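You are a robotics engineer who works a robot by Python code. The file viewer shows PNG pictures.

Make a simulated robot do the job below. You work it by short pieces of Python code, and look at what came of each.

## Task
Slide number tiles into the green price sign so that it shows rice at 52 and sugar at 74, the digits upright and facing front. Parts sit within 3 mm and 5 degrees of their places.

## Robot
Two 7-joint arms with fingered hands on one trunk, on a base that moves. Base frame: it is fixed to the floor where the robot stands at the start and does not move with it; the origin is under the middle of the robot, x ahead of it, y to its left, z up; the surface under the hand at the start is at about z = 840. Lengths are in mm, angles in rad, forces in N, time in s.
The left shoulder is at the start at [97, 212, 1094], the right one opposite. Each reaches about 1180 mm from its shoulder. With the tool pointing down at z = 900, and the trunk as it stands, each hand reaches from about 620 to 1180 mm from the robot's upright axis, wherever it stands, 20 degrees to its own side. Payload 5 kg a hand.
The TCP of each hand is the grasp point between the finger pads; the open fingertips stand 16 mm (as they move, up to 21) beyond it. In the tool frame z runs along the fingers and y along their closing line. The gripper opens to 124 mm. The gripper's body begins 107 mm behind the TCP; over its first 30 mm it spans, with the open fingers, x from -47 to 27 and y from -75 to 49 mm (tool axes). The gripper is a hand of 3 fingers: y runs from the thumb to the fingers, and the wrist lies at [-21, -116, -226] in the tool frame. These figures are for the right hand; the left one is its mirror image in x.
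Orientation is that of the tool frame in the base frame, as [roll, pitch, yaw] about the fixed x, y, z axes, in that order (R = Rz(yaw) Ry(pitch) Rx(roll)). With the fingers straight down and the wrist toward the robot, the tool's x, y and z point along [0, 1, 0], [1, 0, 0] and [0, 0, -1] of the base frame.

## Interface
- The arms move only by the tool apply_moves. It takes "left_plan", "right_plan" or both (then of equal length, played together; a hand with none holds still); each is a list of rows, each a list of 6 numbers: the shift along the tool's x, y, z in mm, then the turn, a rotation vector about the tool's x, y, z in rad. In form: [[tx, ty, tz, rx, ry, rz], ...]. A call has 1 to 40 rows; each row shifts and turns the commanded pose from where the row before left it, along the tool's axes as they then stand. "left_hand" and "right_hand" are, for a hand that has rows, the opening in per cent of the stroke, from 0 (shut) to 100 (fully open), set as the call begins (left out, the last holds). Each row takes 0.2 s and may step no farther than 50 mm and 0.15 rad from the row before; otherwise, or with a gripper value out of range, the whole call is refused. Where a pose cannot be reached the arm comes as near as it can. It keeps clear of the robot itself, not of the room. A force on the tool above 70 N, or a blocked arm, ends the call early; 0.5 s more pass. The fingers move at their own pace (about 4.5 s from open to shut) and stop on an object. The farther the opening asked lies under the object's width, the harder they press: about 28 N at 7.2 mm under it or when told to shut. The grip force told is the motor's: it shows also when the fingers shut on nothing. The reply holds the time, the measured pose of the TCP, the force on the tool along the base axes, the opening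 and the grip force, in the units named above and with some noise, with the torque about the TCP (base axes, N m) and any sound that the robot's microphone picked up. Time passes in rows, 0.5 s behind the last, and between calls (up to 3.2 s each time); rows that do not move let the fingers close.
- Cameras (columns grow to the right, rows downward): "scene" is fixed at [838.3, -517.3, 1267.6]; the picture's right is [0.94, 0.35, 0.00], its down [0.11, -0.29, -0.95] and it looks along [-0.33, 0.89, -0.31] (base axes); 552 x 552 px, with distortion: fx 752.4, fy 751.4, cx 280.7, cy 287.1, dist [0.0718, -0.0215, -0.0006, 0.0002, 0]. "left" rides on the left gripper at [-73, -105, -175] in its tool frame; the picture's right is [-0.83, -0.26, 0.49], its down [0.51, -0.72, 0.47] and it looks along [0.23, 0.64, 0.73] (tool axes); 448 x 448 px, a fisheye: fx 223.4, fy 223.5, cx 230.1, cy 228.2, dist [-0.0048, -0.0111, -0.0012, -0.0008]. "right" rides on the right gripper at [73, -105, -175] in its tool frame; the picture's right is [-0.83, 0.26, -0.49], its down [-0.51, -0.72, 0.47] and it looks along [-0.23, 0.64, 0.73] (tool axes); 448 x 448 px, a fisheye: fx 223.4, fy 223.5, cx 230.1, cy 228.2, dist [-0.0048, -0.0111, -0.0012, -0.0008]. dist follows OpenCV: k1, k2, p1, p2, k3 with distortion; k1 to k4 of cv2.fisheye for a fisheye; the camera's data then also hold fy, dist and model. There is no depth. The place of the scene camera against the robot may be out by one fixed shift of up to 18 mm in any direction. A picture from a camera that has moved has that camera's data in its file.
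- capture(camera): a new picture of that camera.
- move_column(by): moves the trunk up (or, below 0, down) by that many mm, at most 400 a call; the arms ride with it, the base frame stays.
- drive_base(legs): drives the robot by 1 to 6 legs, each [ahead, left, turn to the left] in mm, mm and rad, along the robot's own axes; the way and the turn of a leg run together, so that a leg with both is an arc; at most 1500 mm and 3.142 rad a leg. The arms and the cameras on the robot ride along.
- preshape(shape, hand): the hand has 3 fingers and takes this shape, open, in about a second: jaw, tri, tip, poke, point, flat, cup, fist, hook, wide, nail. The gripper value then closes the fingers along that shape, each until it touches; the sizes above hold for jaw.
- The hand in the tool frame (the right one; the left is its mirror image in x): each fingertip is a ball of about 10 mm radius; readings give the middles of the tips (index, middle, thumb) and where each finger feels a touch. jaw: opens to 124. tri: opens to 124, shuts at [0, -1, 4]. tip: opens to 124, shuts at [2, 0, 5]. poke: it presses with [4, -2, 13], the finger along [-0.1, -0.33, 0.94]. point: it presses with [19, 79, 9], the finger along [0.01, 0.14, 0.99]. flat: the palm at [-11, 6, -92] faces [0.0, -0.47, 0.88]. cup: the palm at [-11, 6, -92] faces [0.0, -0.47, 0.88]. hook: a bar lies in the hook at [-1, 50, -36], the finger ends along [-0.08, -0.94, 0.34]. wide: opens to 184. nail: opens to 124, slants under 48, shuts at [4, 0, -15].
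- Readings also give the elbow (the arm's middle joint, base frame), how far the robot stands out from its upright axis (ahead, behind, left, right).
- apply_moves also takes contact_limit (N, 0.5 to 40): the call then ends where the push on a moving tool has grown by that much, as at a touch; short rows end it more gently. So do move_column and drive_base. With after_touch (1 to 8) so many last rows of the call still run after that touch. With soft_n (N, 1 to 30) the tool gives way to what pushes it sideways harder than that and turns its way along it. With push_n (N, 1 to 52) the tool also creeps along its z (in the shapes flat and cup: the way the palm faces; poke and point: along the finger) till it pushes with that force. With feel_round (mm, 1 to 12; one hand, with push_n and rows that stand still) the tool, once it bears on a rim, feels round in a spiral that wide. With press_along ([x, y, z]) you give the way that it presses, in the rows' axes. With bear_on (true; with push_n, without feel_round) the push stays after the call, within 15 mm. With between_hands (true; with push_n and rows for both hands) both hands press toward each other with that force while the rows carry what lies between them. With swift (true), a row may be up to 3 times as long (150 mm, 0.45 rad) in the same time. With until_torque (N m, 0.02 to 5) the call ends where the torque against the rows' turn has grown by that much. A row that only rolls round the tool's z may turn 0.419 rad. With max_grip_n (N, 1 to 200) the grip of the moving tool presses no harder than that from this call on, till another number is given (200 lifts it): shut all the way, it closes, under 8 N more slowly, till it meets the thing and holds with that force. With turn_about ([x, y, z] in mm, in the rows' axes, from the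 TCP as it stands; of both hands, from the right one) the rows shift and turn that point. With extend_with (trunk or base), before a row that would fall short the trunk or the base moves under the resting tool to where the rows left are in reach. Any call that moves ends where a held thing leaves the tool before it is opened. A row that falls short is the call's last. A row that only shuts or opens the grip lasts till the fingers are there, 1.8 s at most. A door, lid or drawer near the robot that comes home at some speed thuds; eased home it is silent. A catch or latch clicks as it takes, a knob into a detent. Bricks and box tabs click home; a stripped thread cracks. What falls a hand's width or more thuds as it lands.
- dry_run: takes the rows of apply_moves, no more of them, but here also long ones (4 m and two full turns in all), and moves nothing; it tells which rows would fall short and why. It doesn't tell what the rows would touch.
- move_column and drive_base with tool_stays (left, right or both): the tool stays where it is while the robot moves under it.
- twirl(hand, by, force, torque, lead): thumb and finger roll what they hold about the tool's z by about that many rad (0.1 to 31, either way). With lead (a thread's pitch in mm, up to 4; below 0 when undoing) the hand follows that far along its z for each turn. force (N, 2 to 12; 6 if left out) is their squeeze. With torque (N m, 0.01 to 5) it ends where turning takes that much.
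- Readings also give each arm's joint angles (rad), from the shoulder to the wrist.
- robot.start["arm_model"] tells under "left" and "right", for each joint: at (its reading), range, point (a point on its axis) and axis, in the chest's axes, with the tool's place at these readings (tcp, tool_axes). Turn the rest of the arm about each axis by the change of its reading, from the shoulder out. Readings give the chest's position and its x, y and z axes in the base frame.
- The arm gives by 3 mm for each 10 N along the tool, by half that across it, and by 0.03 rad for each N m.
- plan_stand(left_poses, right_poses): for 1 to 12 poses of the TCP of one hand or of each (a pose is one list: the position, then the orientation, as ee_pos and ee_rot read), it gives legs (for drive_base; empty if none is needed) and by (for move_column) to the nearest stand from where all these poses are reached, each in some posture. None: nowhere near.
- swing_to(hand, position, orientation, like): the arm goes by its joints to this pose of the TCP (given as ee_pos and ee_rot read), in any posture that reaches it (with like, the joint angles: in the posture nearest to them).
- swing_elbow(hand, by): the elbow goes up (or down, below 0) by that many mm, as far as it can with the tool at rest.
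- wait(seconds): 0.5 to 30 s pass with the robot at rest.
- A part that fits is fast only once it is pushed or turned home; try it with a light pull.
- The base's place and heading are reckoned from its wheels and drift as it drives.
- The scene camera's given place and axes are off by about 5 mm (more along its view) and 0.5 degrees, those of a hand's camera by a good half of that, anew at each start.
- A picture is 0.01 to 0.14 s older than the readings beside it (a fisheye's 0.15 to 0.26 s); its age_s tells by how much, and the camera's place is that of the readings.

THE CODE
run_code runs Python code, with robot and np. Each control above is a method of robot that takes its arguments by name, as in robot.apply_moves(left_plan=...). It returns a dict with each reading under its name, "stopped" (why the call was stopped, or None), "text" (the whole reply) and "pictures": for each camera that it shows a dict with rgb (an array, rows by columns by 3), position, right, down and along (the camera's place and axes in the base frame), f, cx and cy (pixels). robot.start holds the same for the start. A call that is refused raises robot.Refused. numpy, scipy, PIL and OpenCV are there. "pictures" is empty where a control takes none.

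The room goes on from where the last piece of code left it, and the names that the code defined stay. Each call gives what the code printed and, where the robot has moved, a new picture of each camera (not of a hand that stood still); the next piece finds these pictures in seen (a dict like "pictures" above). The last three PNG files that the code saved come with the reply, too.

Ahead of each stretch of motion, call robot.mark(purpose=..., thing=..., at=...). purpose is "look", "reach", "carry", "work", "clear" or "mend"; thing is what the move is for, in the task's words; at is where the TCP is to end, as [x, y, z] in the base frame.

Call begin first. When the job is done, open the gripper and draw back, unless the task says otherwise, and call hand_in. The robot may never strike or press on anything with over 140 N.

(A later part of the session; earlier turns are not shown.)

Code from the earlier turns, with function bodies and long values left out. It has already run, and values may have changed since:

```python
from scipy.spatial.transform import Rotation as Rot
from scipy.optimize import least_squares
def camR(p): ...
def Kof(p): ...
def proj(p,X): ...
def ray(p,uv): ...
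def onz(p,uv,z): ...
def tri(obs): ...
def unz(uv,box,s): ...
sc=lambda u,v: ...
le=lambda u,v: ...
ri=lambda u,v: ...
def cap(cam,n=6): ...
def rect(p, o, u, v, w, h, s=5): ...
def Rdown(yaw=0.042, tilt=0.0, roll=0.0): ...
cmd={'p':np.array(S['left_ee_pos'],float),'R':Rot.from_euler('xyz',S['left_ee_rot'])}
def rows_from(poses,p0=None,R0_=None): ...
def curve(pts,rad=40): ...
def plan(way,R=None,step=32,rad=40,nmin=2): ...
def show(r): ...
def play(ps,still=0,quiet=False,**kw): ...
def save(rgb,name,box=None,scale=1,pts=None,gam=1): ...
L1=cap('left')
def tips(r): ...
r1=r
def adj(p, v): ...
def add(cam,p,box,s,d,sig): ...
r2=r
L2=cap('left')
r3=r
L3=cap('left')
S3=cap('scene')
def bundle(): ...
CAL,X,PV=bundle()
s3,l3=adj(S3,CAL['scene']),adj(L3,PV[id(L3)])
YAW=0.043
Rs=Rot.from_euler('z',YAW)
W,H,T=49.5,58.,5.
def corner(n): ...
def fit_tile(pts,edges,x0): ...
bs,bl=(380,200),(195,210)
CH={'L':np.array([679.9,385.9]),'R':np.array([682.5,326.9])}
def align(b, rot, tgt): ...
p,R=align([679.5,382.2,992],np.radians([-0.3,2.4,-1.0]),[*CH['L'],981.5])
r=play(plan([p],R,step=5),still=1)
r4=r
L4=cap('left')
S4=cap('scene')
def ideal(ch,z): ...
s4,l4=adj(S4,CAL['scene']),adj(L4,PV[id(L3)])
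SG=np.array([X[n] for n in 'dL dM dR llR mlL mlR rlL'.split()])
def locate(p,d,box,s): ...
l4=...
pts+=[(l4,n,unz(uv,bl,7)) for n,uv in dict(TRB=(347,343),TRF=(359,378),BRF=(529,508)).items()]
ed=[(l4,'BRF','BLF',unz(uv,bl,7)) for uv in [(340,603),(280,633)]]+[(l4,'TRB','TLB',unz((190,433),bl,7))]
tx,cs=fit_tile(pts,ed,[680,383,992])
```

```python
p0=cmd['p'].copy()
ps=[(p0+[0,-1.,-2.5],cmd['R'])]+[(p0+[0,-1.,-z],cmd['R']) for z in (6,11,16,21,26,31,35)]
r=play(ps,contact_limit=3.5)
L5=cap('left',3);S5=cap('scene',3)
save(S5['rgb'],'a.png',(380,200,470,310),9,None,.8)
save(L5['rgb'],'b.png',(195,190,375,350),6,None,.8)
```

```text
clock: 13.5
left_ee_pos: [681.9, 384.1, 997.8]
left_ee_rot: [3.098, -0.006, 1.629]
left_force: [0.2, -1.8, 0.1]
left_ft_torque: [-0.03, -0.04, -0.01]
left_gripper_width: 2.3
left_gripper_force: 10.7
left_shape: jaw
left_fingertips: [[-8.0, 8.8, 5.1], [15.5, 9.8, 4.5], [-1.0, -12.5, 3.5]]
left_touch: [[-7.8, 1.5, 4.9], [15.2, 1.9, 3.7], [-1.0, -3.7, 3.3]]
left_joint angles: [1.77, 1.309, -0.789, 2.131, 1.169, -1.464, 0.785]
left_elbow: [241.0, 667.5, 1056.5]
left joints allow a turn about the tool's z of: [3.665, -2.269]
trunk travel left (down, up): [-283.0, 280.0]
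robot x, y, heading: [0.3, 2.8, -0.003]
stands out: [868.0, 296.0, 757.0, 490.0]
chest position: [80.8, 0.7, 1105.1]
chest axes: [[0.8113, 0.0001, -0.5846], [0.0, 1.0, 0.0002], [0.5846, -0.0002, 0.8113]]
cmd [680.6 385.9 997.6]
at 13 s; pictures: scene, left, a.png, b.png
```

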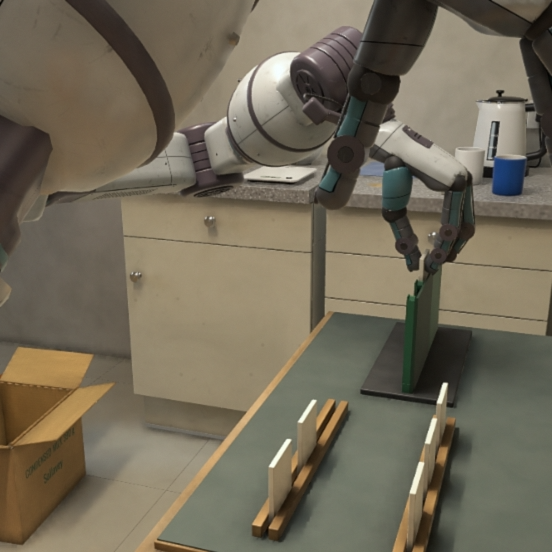

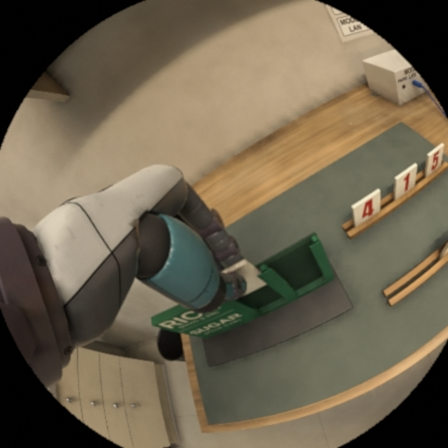

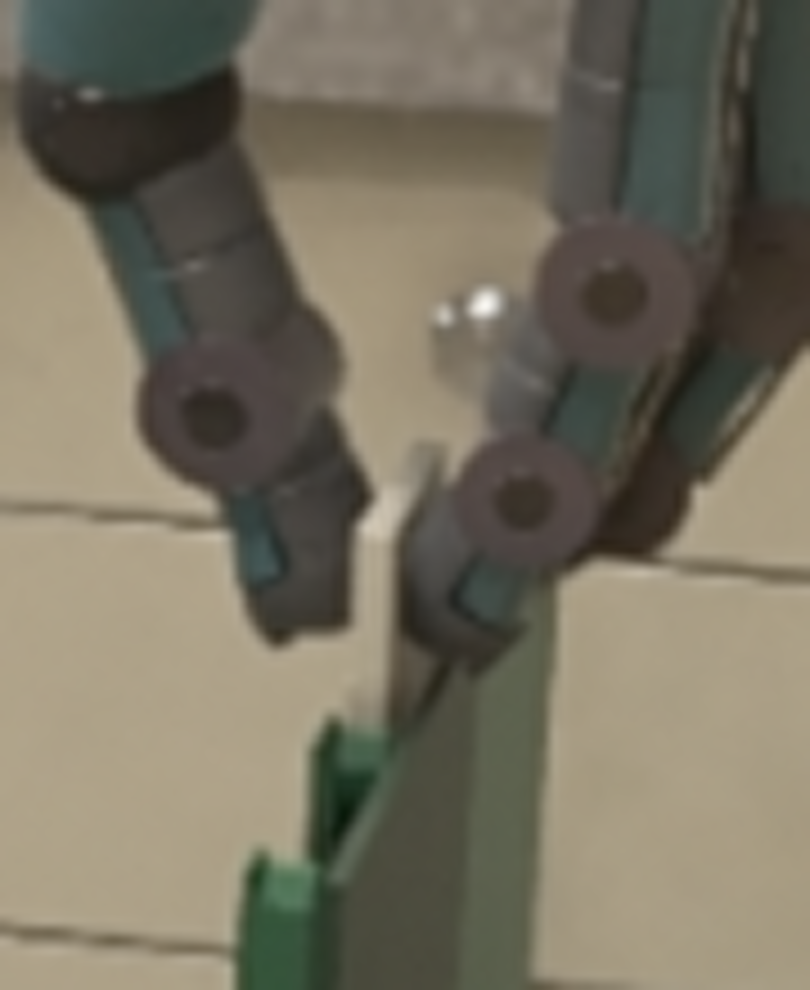

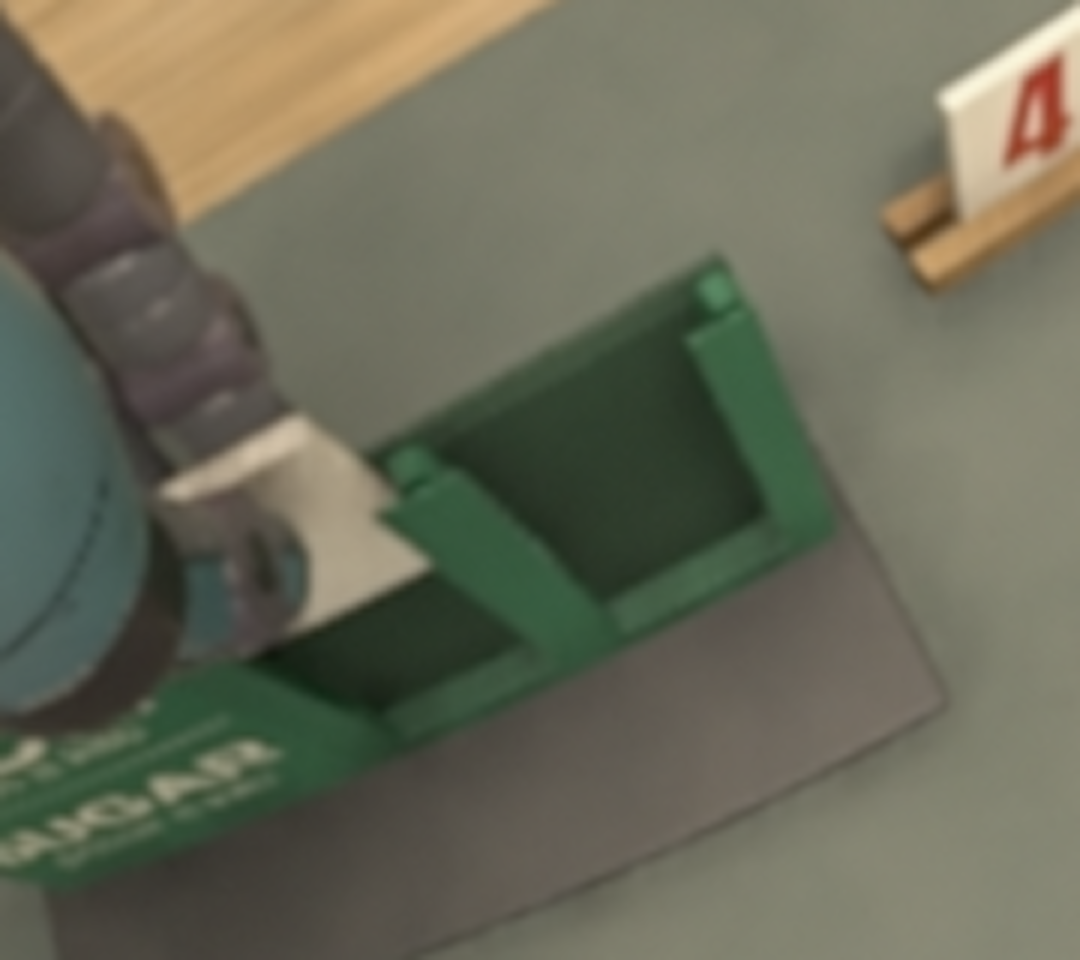

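```python
Rins=cmd['R']
robot.mark(purpose='clear',thing='number tile 7',at=[680.6,385.9,997.6])
r=play([],still=2,left_hand=25,quiet=True)
print([l for l in r['text'].split('\n') if 'sound' in l or 'left_gripper' in l or 'stop' in l or 'hear' in l],r['stopped'])
L6=cap('left',3)
save(L6['rgb'],'a.png',(195,190,375,350),6,None,.8)
Rg=Rdown(0.056)
if r['left_gripper_width']>15:
    robot.mark(purpose='reach',thing='number tile 4',at=[737.4,201.6,902.5])
    r=play(plan([(680.6,385.9,1028),(737.4,201.6,1028),(737.4,201.6,937)],Rg,step=28,rad=[30,60]))
    r7=r;L7=cap('left',3);S7=cap('scene',3)
    save(S7['rgb'],'b.png',(395,330,495,440),8,proj(adj(S7,CAL['scene']),tips(r7)),.8)
    save(L7['rgb'],'c.png',(180,180,400,380),5,proj(adj(L7,CAL['left']),[X[t+e] for t in '415' for e in 'LR']),.9)
```

```text
['left_gripper_width: 31.6', 'left_gripper_force: 0.0'] None
clock: 18.6
left_ee_pos: [737.1, 202.6, 937.4]
left_ee_rot: [-3.141, 0.002, 1.626]
left_force: [-0.1, 0.1, 0.6]
left_ft_torque: [-0.02, 0.03, -0.01]
left_gripper_width: 31.4
left_gripper_force: 0.2
left_shape: jaw
left_fingertips: [[-8.7, 24.8, 5.4], [15.0, 25.1, 5.7], [-0.3, -27.1, 3.3]]
left_joint angles: [1.831, 0.899, -0.963, 2.082, 0.939, -1.646, 1.025]
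left_elbow: [408.0, 570.1, 997.8]
left joints allow a turn about the tool's z of: [3.84, -2.269]
trunk travel left (down, up): [-283.0, 280.0]
robot x, y, heading: [0.3, 2.8, -0.003]
stands out: [868.0, 296.0, 659.0, 490.0]
chest position: [80.7, 0.8, 1105.3]
chest axes: [[0.8115, 0.0, -0.5844], [0.0, 1.0, 0.0001], [0.5844, -0.0001, 0.8115]]
cmd [737.4 201.6 937. ]
at 19 s; pictures: scene, left, a.png, b.png, c.png
```

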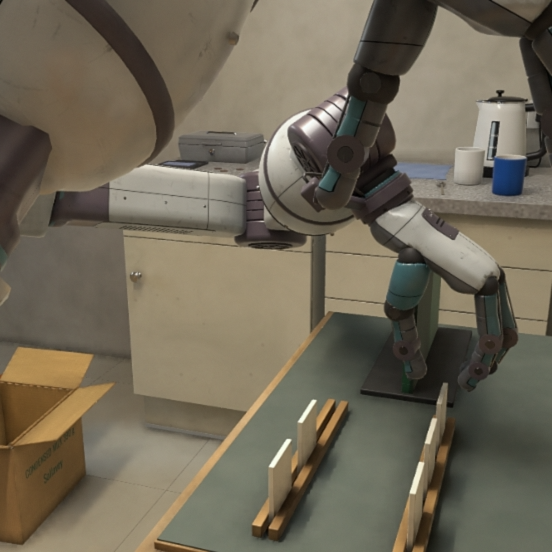

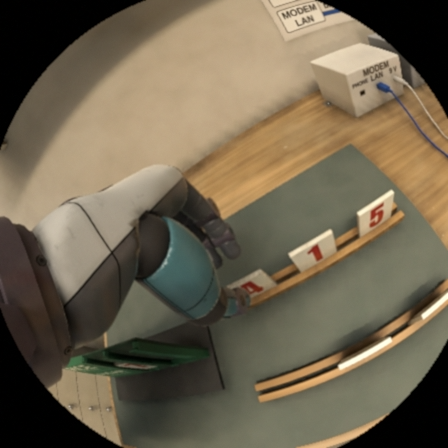

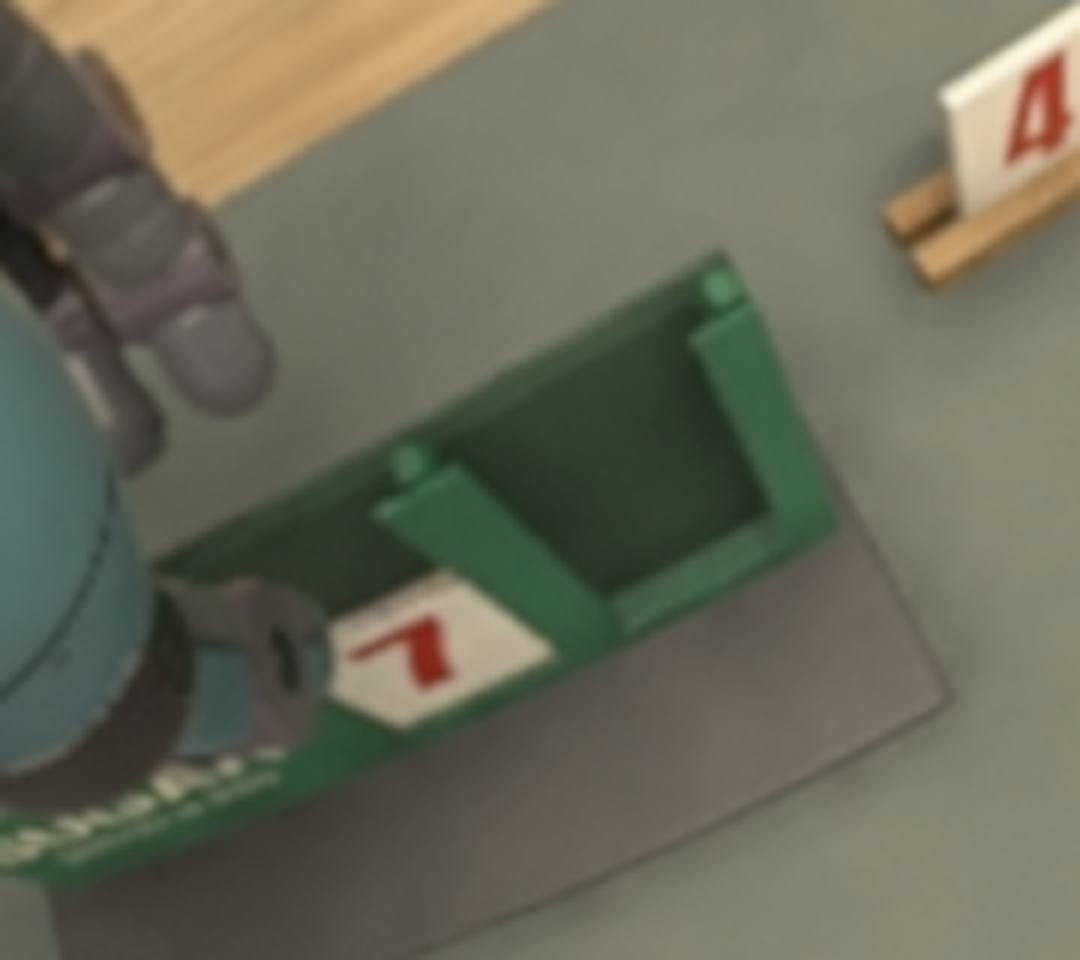

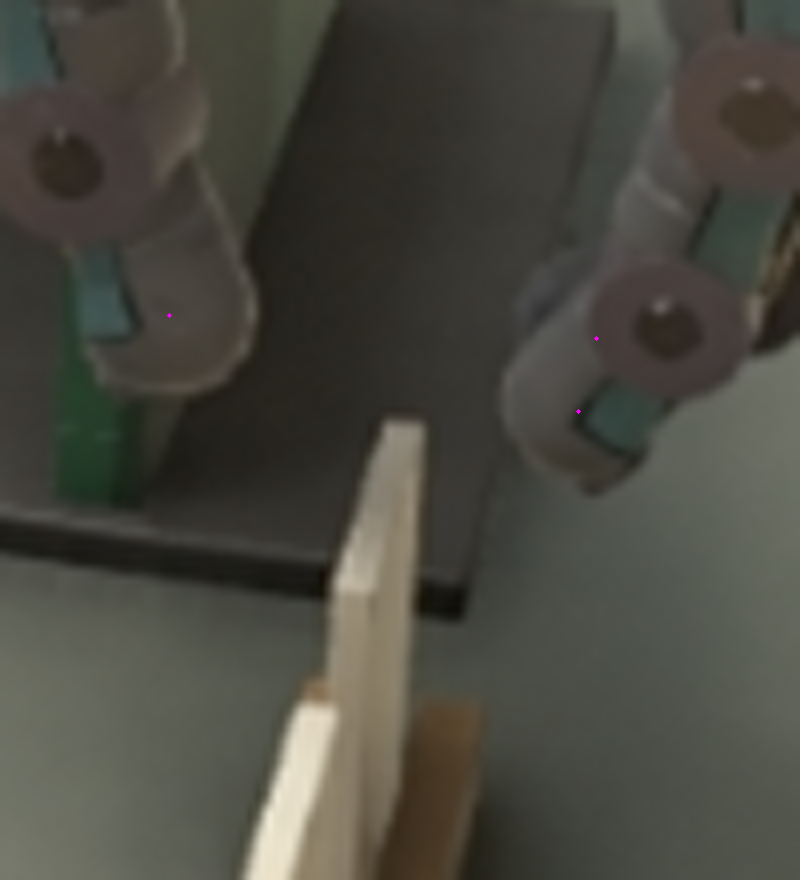

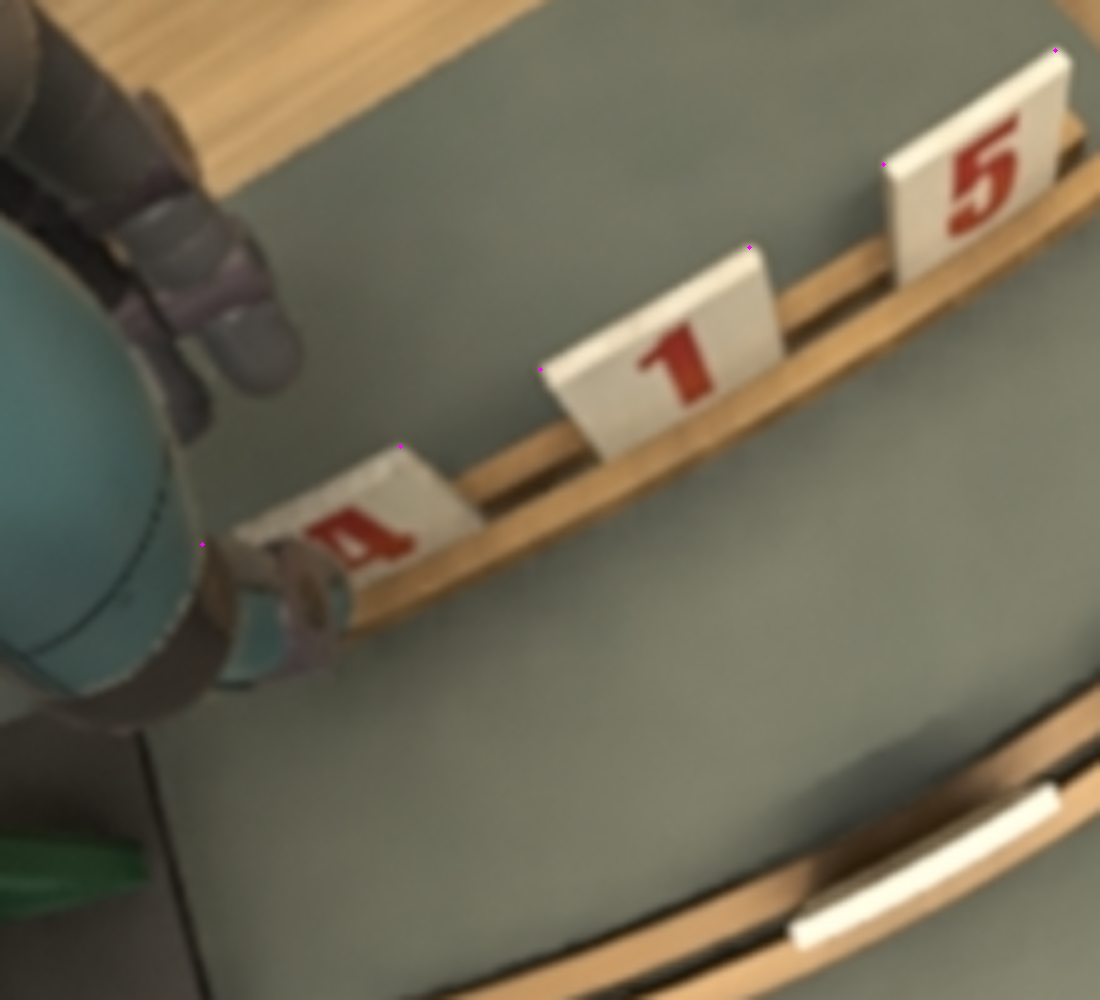

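```python
def pick(p):
    r=play(plan([p],Rg,step=16),left_hand=16,quiet=True);print(r['stopped'],r['left_ee_pos'],r['left_force'])
    assert not r['stopped'] and np.linalg.norm(r['left_force'])<3.5
    r=play([],still=3,left_hand=0,max_grip_n=10,quiet=True)
    print({k:r.get(k) for k in ('stopped','left_gripper_width','left_gripper_force','left_touch','left_fingertips','left_mean force')})
    assert not r['stopped'] and 1.2<r['left_gripper_width']<6
    return r
r=pick((737.4,201.6,902.5))
robot.mark(purpose='carry',thing='number tile 4',at=[683,326,998])
r=play(plan([(737.4,201.6,1055),(683.2,326.5,1055),(683.2,326.5,1039)],Rg,step=26,rad=[55,16]),still=1)
r8=r
L8=cap('left');S8=cap('scene')
s8=adj(S8,CAL['scene'])
save(S8['rgb'],'a.png',(380,200,470,310),9,proj(s8,ideal('R',988)),.8)
save(L8['rgb'],'b.png',(170,220,320,360),7,None,.8)
```

```text
None [737.8, 200.8, 904.0] [-0.4, 0.1, -0.3]
{'stopped': None, 'left_gripper_width': 0.4, 'left_gripper_force': 9.3, 'left_touch': [[-8.4, 2.5, 5.3], [15.8, 2.2, 5.3], [0.0, -3.1, 3.2]], 'left_fingertips': [[-8.1, 9.4, 4.9], [15.1, 10.2, 5.0], [0.3, -11.9, 4.3]], 'left_mean force': [0.09, 0.03, 0.19]}
Traceback (most recent call last):
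  File "code20", line 9, in <module>
    r=pick((737.4,201.6,902.5))
  File "code20", line 7, in pick
    assert not r['stopped'] and 1.2<r['left_gripper_width']<6
           ^^^^^^^^^^^^^^^^^^^^^^^^^^^^^^^^^^^^^^^^^^^^^^^^^^
AssertionError
at 21 s; pictures: scene, left
```

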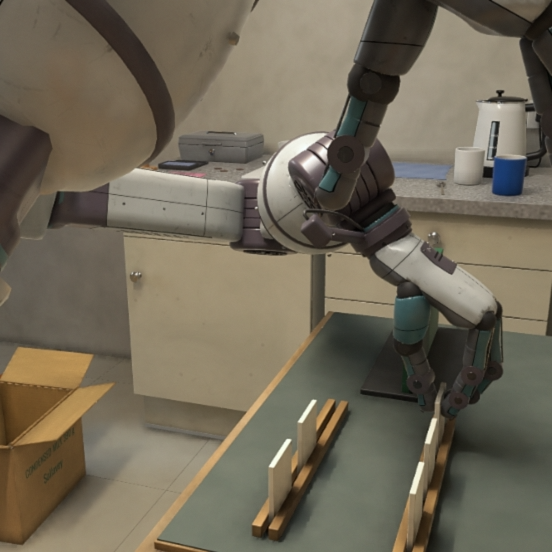

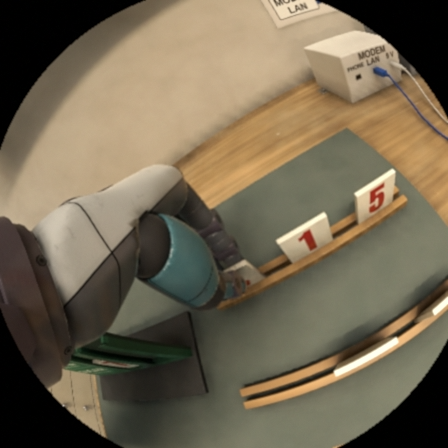

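```python
def pick(p):
    r=play(plan([p],Rg,step=16),left_hand=16,quiet=True);print(r['stopped'],r['left_ee_pos'],r['left_force'])
    assert not r['stopped'] and np.linalg.norm(r['left_force'])<3.5
    r=play([],still=3,left_hand=0,max_grip_n=10,quiet=True)
    print({k:r.get(k) for k in ('stopped','left_gripper_width','left_gripper_force','left_touch','left_fingertips','left_mean force')})
    t=r['left_touch']
    assert not r['stopped'] and len(t)==3 and (t[0][1]+t[1][1])/2-t[2][1]>3
    return r
robot.mark(purpose='carry',thing='number tile 4',at=[683,326,998])
r=play(plan([(737.4,201.6,1055),(683.2,326.5,1055),(683.2,326.5,1039)],Rg,step=26,rad=[55,16]),still=1)
r8=r
L8=cap('left');S8=cap('scene')
s8=adj(S8,CAL['scene'])
save(S8['rgb'],'a.png',(380,200,470,310),9,proj(s8,ideal('R',988)),.8)
save(L8['rgb'],'b.png',(170,220,320,360),7,None,.8)
```

```text
clock: 24.6
left_ee_pos: [683.7, 324.9, 1038.4]
left_ee_rot: [3.141, 0.001, 1.628]
left_force: [-0.3, 1.2, 0.2]
left_ft_torque: [-0.01, -0.01, -0.01]
left_gripper_width: 0.4
left_gripper_force: 10.2
left_shape: jaw
left_fingertips: [[-8.1, 9.4, 4.9], [15.1, 10.2, 5.0], [0.3, -11.9, 4.3]]
left_touch: [[-7.8, 1.1, 5.2], [16.2, 2.2, 4.2], [0.5, -2.9, 3.8]]
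left_joint angles: [1.881, 1.143, -0.785, 2.114, 1.185, -1.667, 0.852]
left_elbow: [315.5, 638.0, 1050.2]
left joints allow a turn about the tool's z of: [3.665, -2.094]
trunk travel left (down, up): [-283.0, 280.0]
robot x, y, heading: [0.3, 2.8, -0.003]
stands out: [868.0, 296.0, 730.0, 490.0]
chest position: [81.6, -0.3, 1106.7]
chest axes: [[0.8117, -0.0001, -0.584], [0.0001, 1.0, 0.0], [0.584, 0.0, 0.8117]]
cmd [ 683.2  326.5 1039. ]
at 25 s; pictures: scene, left, a.png, b.png
```

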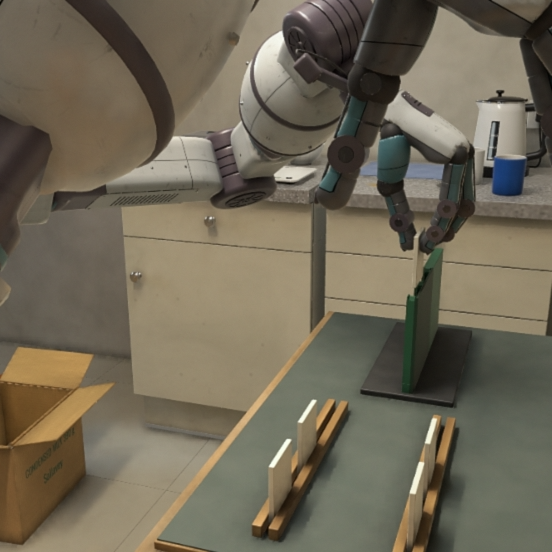

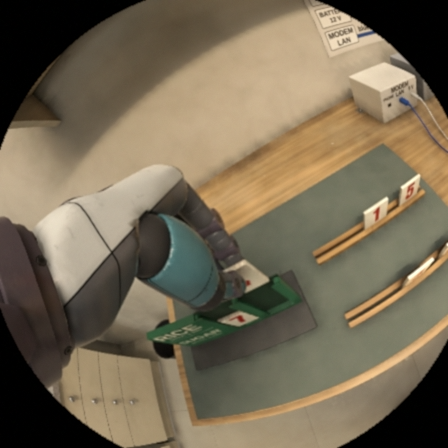

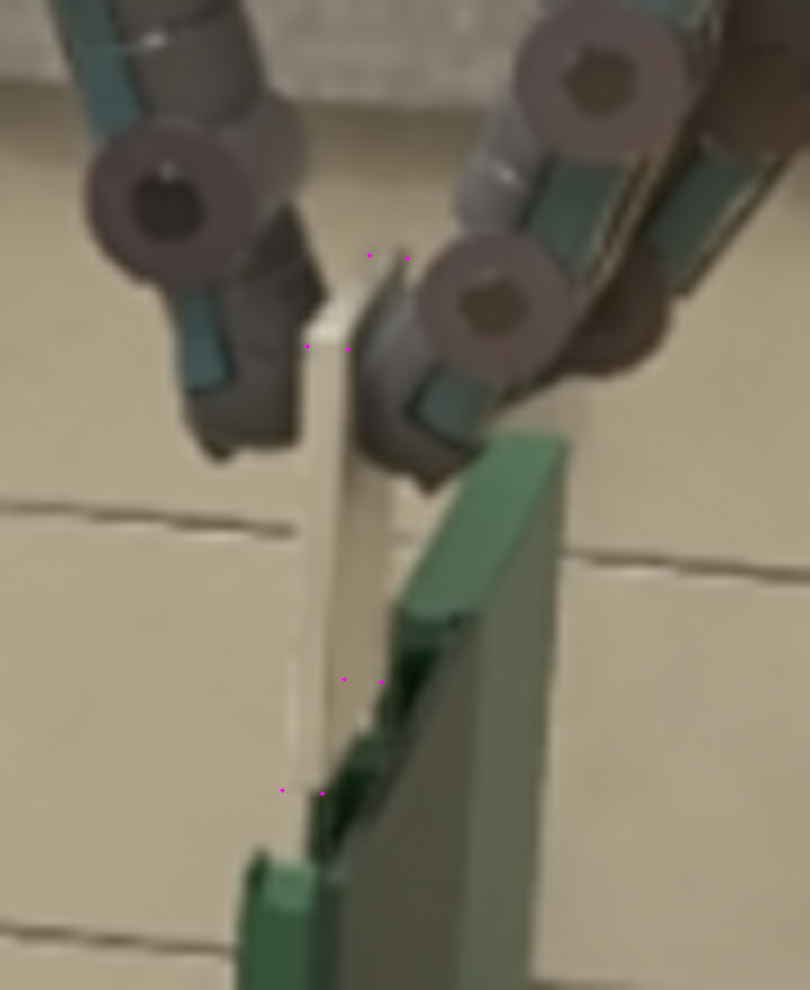

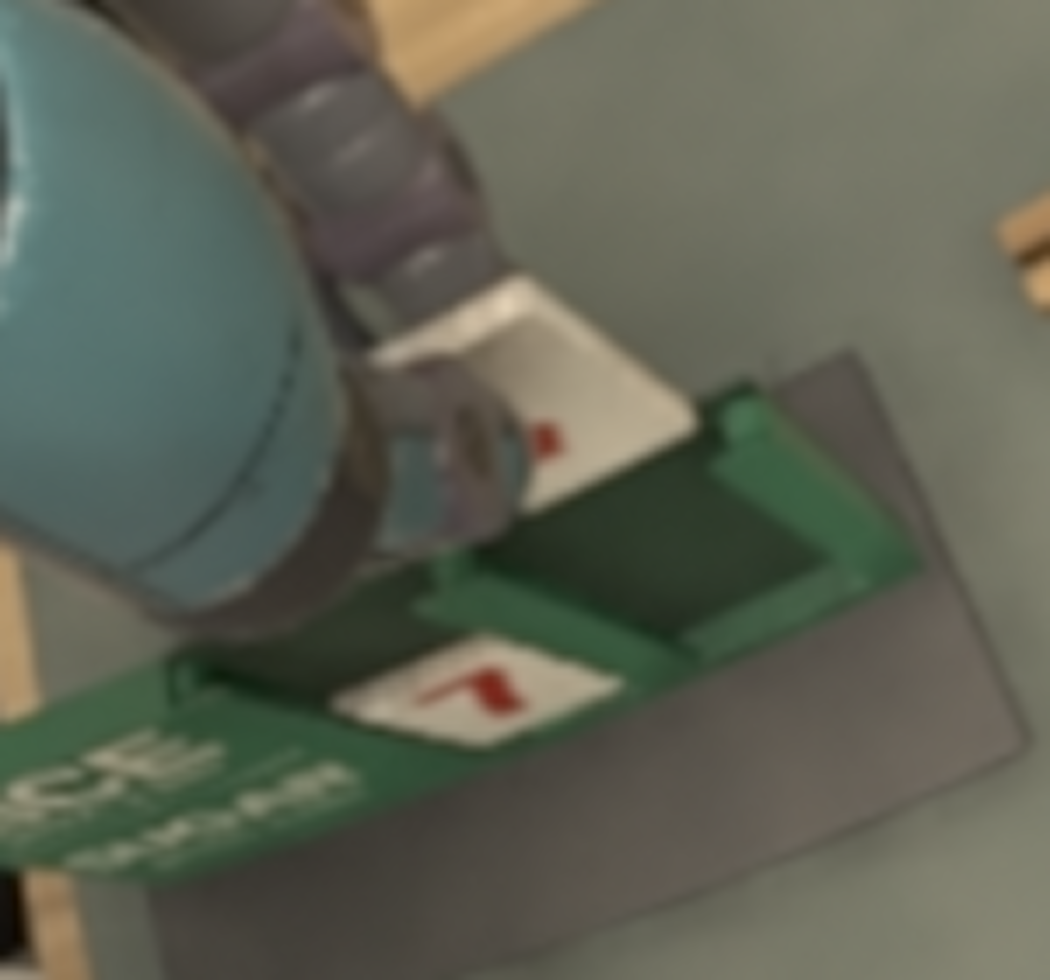

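```python
b8=(170,220)
l8=locate(L8,dict(dR=(745,420),mlL=(410,606),rlL=(708,472),bwR=(750,378),baseFR=(1032,745),baseBR=(853,348),dL=(188,682),dM=(447,570)),b8,7)
pts=[(s8,n,unz(uv,bs,9)) for n,uv in dict(TRF=(306,340),TRB=(347,343),BRB=(326,793),BLB=(385,683),TLB=(405,248)).items()]
pts+=[(l8,n,unz(uv,b8,7)) for n,uv in dict(TRB=(523,273),TRF=(535,308),BRF=(699,424)).items()]
ed=[(l8,'BRF','BLF',unz(uv,b8,7)) for uv in [(535,511)]]+[(l8,'TRB','TLB',unz((375,352),b8,7))]
tx,cs=fit_tile(pts,ed,[682,327,988])
```

```text
cam [1.3 1.7 0.2] [0.12, 0.01, 0.11] 1.03
bottom centre [682.9 327.7 988.5] rot deg [-0.9 -0.3  0.4] rms 1.17
at 25 s; pictures: none, as the robot has not moved
```

```python
p0=cmd['p'].copy()
ps=[(p0+[-.4,-.6,-z],cmd['R']) for z in (4,8,12,17,22,27,32,37,41.5)]
r=play(ps,contact_limit=3.5)
L9=cap('left',3);S9=cap('scene',3)
save(S9['rgb'],'a.png',(380,200,470,310),9,None,.8)
save(L9['rgb'],'b.png',(170,220,320,360),7,None,.8)
```

```text
clock: 26.8
left_ee_pos: [683.6, 324.8, 999.3]
left_ee_rot: [3.141, 0.001, 1.628]
left_force: [0.2, -0.9, 0.5]
left_ft_torque: [0.0, 0.02, -0.03]
left_gripper_width: 0.4
left_gripper_force: 10.2
left_shape: jaw
left_fingertips: [[-8.1, 9.4, 4.9], [15.1, 10.2, 5.0], [0.3, -11.9, 4.3]]
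left_touch: [[-8.6, 2.1, 5.3], [16.4, 2.0, 5.1], [0.0, -3.2, 4.1]]
left_joint angles: [1.822, 1.178, -0.819, 2.145, 1.147, -1.59, 0.873]
left_elbow: [301.1, 647.4, 1041.3]
left joints allow a turn about the tool's z of: [3.665, -2.094]
trunk travel left (down, up): [-283.0, 280.0]
robot x, y, heading: [0.3, 2.8, -0.003]
stands out: [868.0, 296.0, 736.0, 490.0]
chest position: [81.5, -0.4, 1106.3]
chest axes: [[0.8116, -0.0001, -0.5842], [0.0001, 1.0, 0.0001], [0.5842, -0.0001, 0.8116]]
cmd [682.8 325.9 997.5]
at 27 s; pictures: scene, left, a.png, b.png
```

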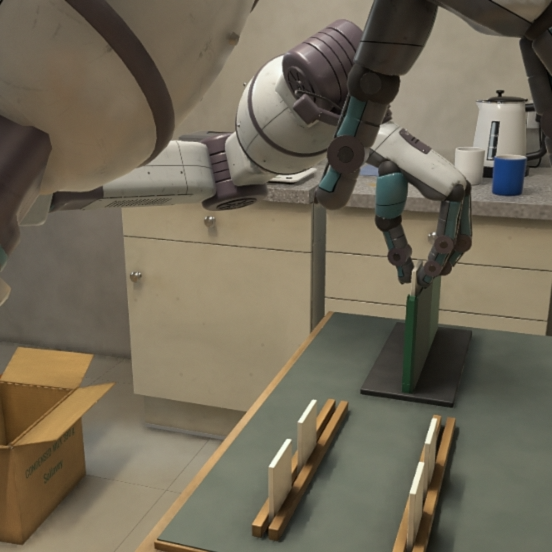

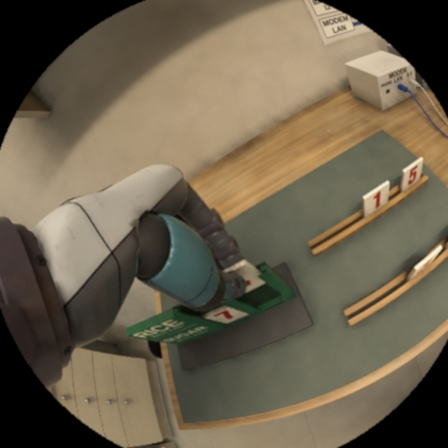

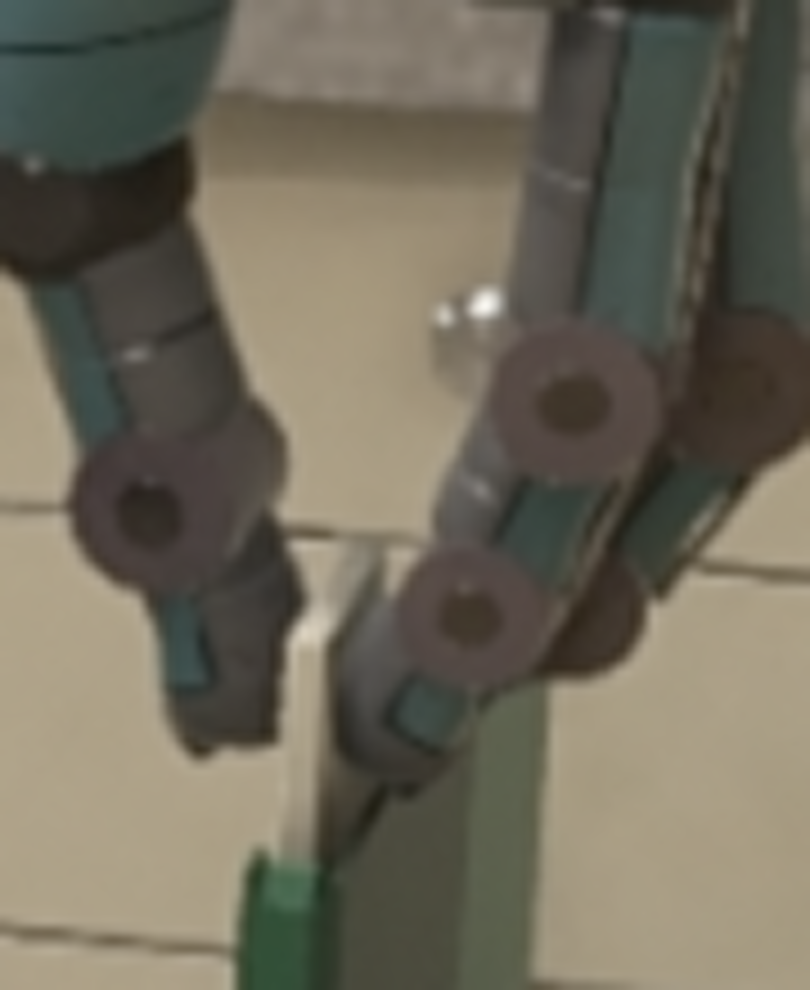

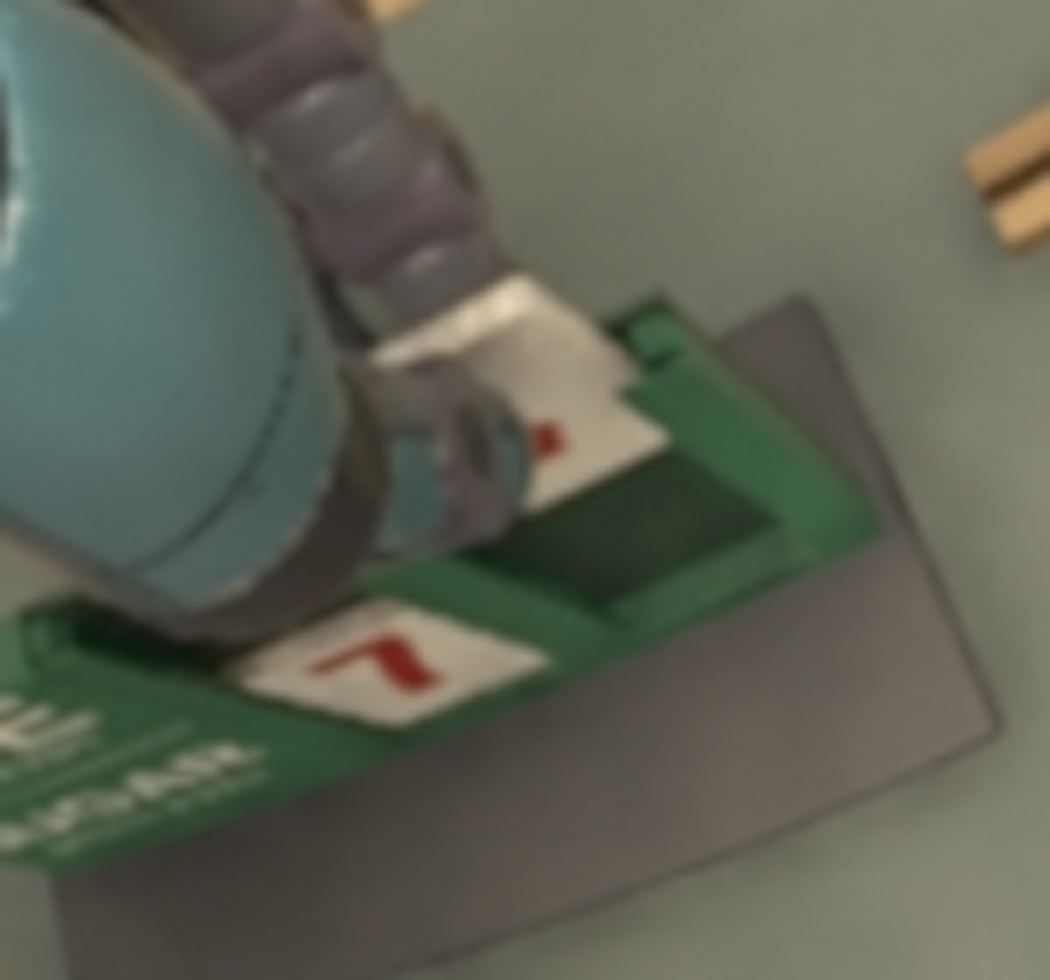

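```python
robot.mark(purpose='clear',thing='number tile 4',at=cmd['p'].tolist())
r=play([],still=2,left_hand=25,quiet=True);print(r['stopped'],r['left_gripper_width'],r.get('sound'))
L10=cap('left',3)
save(L10['rgb'],'a.png',(120,220,330,380),5,None,.8)
ps=plan([(682.8,325.9,1024),(712,225,1024),(744.6,36.5,972),(744.6,36.5,937)],Rg,step=30,rad=[26,50,35])
d=robot.dry_run(left_plan=rows_from(ps))['text'];print(d)
if r['left_gripper_width']>15 and 'every row is in reach' in d:
    robot.mark(purpose='reach',thing='number tile 5',at=[744.6,36.5,902.5])
    r=play(ps)
    L11=cap('left',3);S11=cap('scene',3)
    save(S11['rgb'],'b.png',(365,400,475,520),8,proj(adj(S11,CAL['scene']),tips(r)),.8)
    save(L11['rgb'],'c.png',(180,180,400,380),5,proj(adj(L11,CAL['left']),[X[t+e] for t in '215' for e in 'LR']),.9)
```

```text
None 28.5 None
every row is in reach
left fingertips at the last pose, as now bent (base frame): [[771.0, 28.0, 933.0], [769.0, 53.0, 933.0], [719.0, 34.0, 934.0]]
clock: 32.0
left_ee_pos: [744.6, 36.7, 938.6]
left_ee_rot: [3.141, -0.001, 1.628]
left_force: [-0.2, 0.6, 0.0]
left_ft_torque: [0.03, -0.01, 0.02]
left_gripper_width: 28.5
left_gripper_force: 0.0
left_shape: jaw
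left_fingertips: [[-9.1, 24.8, 5.2], [15.9, 25.5, 4.5], [-0.1, -25.8, 4.3]]
left_joint angles: [1.929, 0.571, -1.093, 2.0, 0.838, -1.791, 1.211]
left_elbow: [506.7, 444.9, 1000.1]
left joints allow a turn about the tool's z of: [3.316, -0.698]
trunk travel left (down, up): [-283.0, 280.0]
robot x, y, heading: [0.3, 2.8, -0.003]
stands out: [868.0, 296.0, 532.0, 489.0]
chest position: [80.8, 1.0, 1105.7]
chest axes: [[0.8112, -0.0001, -0.5847], [0.0, 1.0, -0.0001], [0.5847, 0.0001, 0.8112]]
cmd [744.6  36.5 937. ]
at 32 s; pictures: scene, left, a.png, b.png, c.png
```

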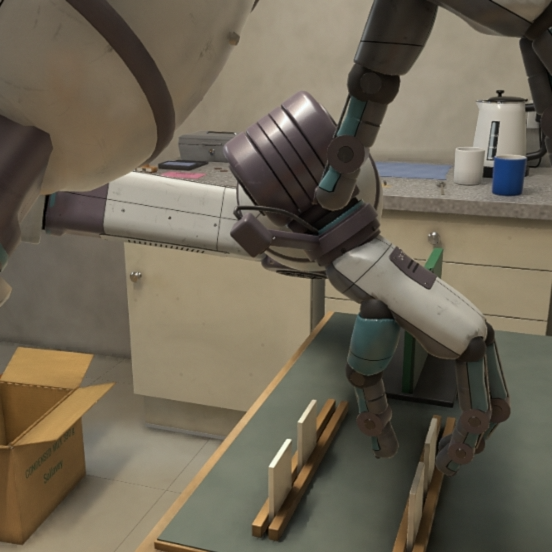

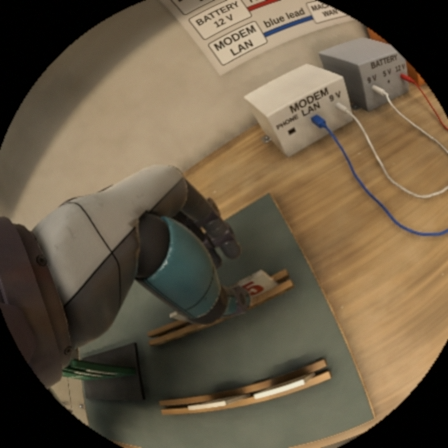

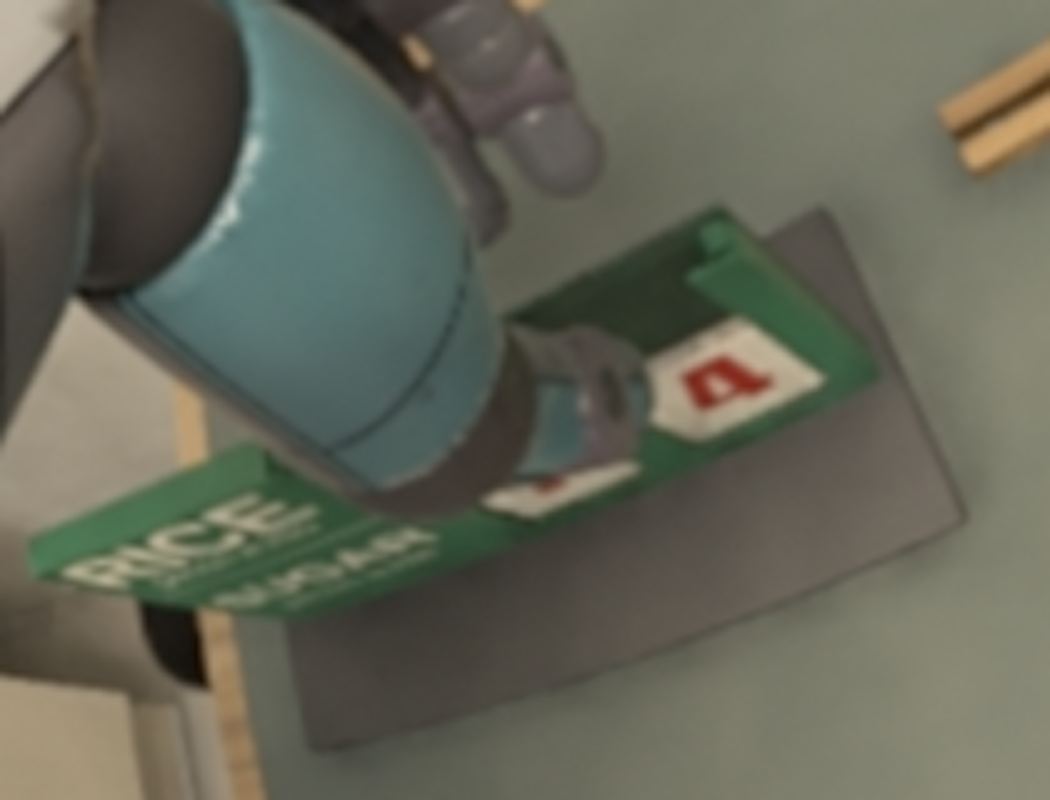

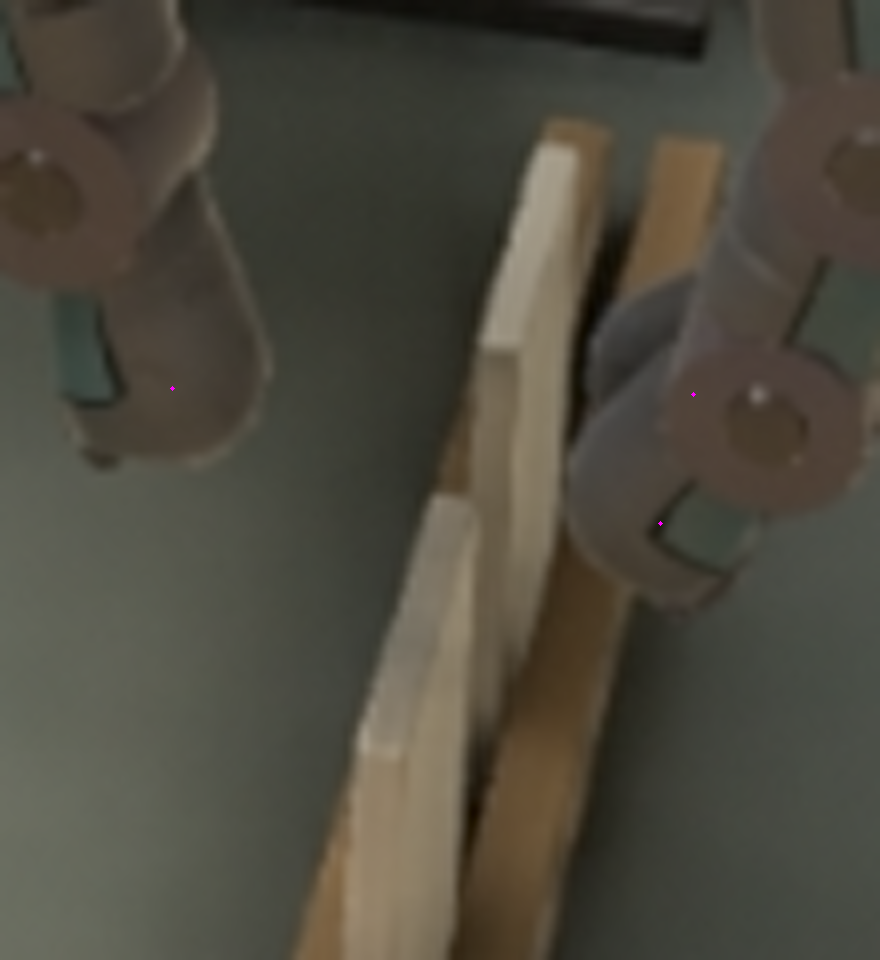

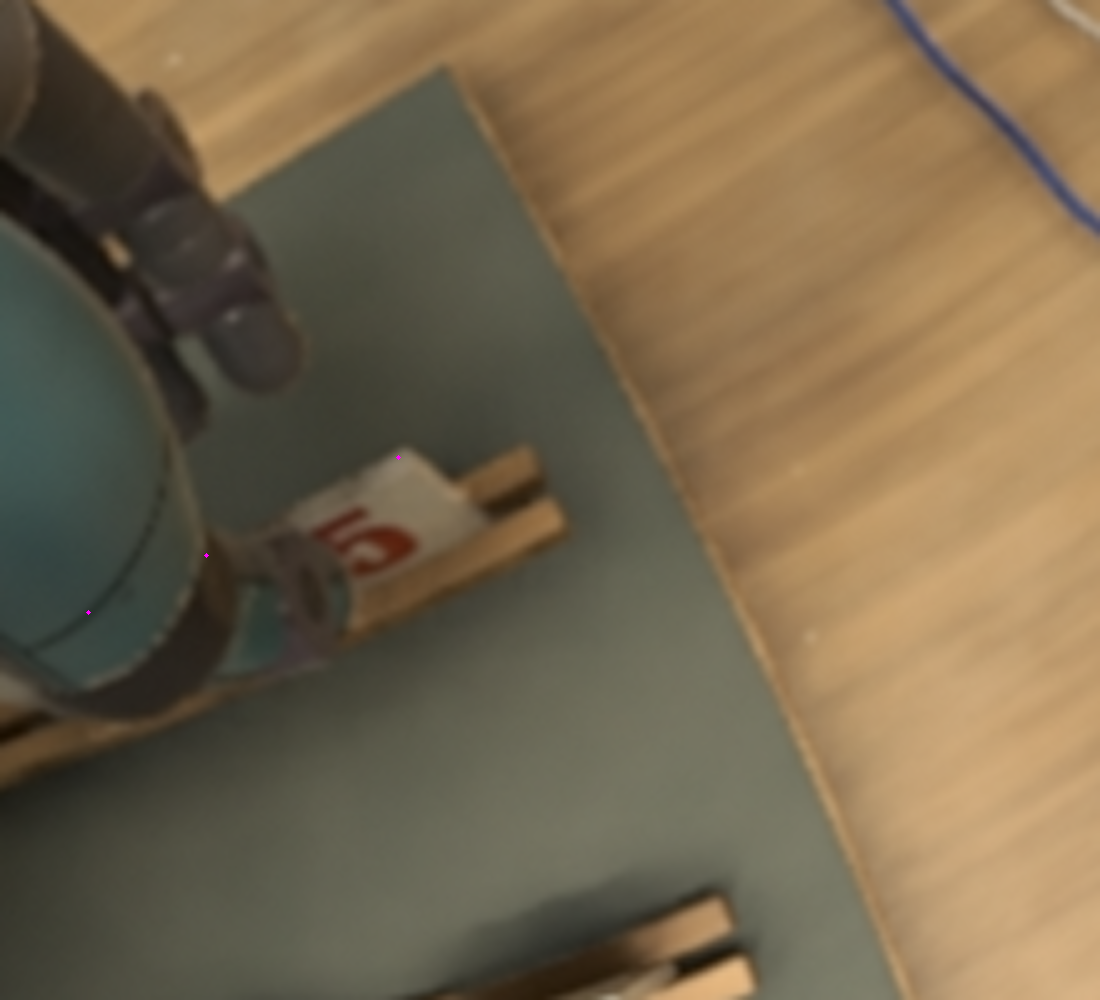

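```python
r=pick((744.1,36.3,902.5))
robot.mark(purpose='carry',thing='number tile 5',at=[680.3,385,997.5])
r=play(plan([(744.1,36.3,978),(705,205,1055),(680.3,385,1055),(680.3,385,1039)],Rg,step=28,rad=[35,50,16]),still=1)
L12=cap('left');S12=cap('scene')
s12=adj(S12,CAL['scene'])
save(S12['rgb'],'a.png',(380,200,470,310),9,proj(s12,ideal('L',988.5)),.8)
save(L12['rgb'],'b.png',(195,210,345,350),7,None,.8)
```

```text
None [744.7, 34.8, 902.7] [0.0, -0.4, -0.4]
{'stopped': None, 'left_gripper_width': 2.4, 'left_gripper_force': 10.6, 'left_touch': [[-8.4, 2.3, 5.1], [14.4, 2.3, 4.8], [-0.6, -3.3, 2.7]], 'left_fingertips': [[-8.2, 10.1, 5.6], [15.2, 9.7, 5.4], [0.5, -10.9, 2.8]], 'left_mean force': [0.22, 0.03, 0.14]}
clock: 39.5
left_ee_pos: [681.3, 382.7, 1039.6]
left_ee_rot: [3.141, 0.001, 1.628]
left_force: [0.0, 0.6, -0.2]
left_ft_torque: [0.04, -0.01, -0.01]
left_gripper_width: 0.0
left_gripper_force: 9.6
left_shape: jaw
left_fingertips: [[-8.9, 9.5, 4.4], [15.2, 9.7, 5.4], [-1.2, -10.3, 3.9]]
left_touch: [[-8.5, 2.3, 4.9], [15.5, 1.5, 5.7], [-1.3, -1.2, 4.1]]
left_joint angles: [1.915, 1.271, -0.841, 2.072, 1.253, -1.555, 0.757]
left_elbow: [263.4, 659.5, 1070.6]
left joints allow a turn about the tool's z of: [3.491, -2.094]
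trunk travel left (down, up): [-283.0, 280.0]
robot x, y, heading: [0.3, 2.8, -0.003]
stands out: [868.0, 296.0, 751.0, 489.0]
chest position: [80.8, 0.9, 1105.6]
chest axes: [[0.8112, 0.0, -0.5847], [0.0, 1.0, 0.0], [0.5847, 0.0, 0.8112]]
cmd [ 680.3  385.  1039. ]
at 40 s; pictures: scene, left, a.png, b.png
```

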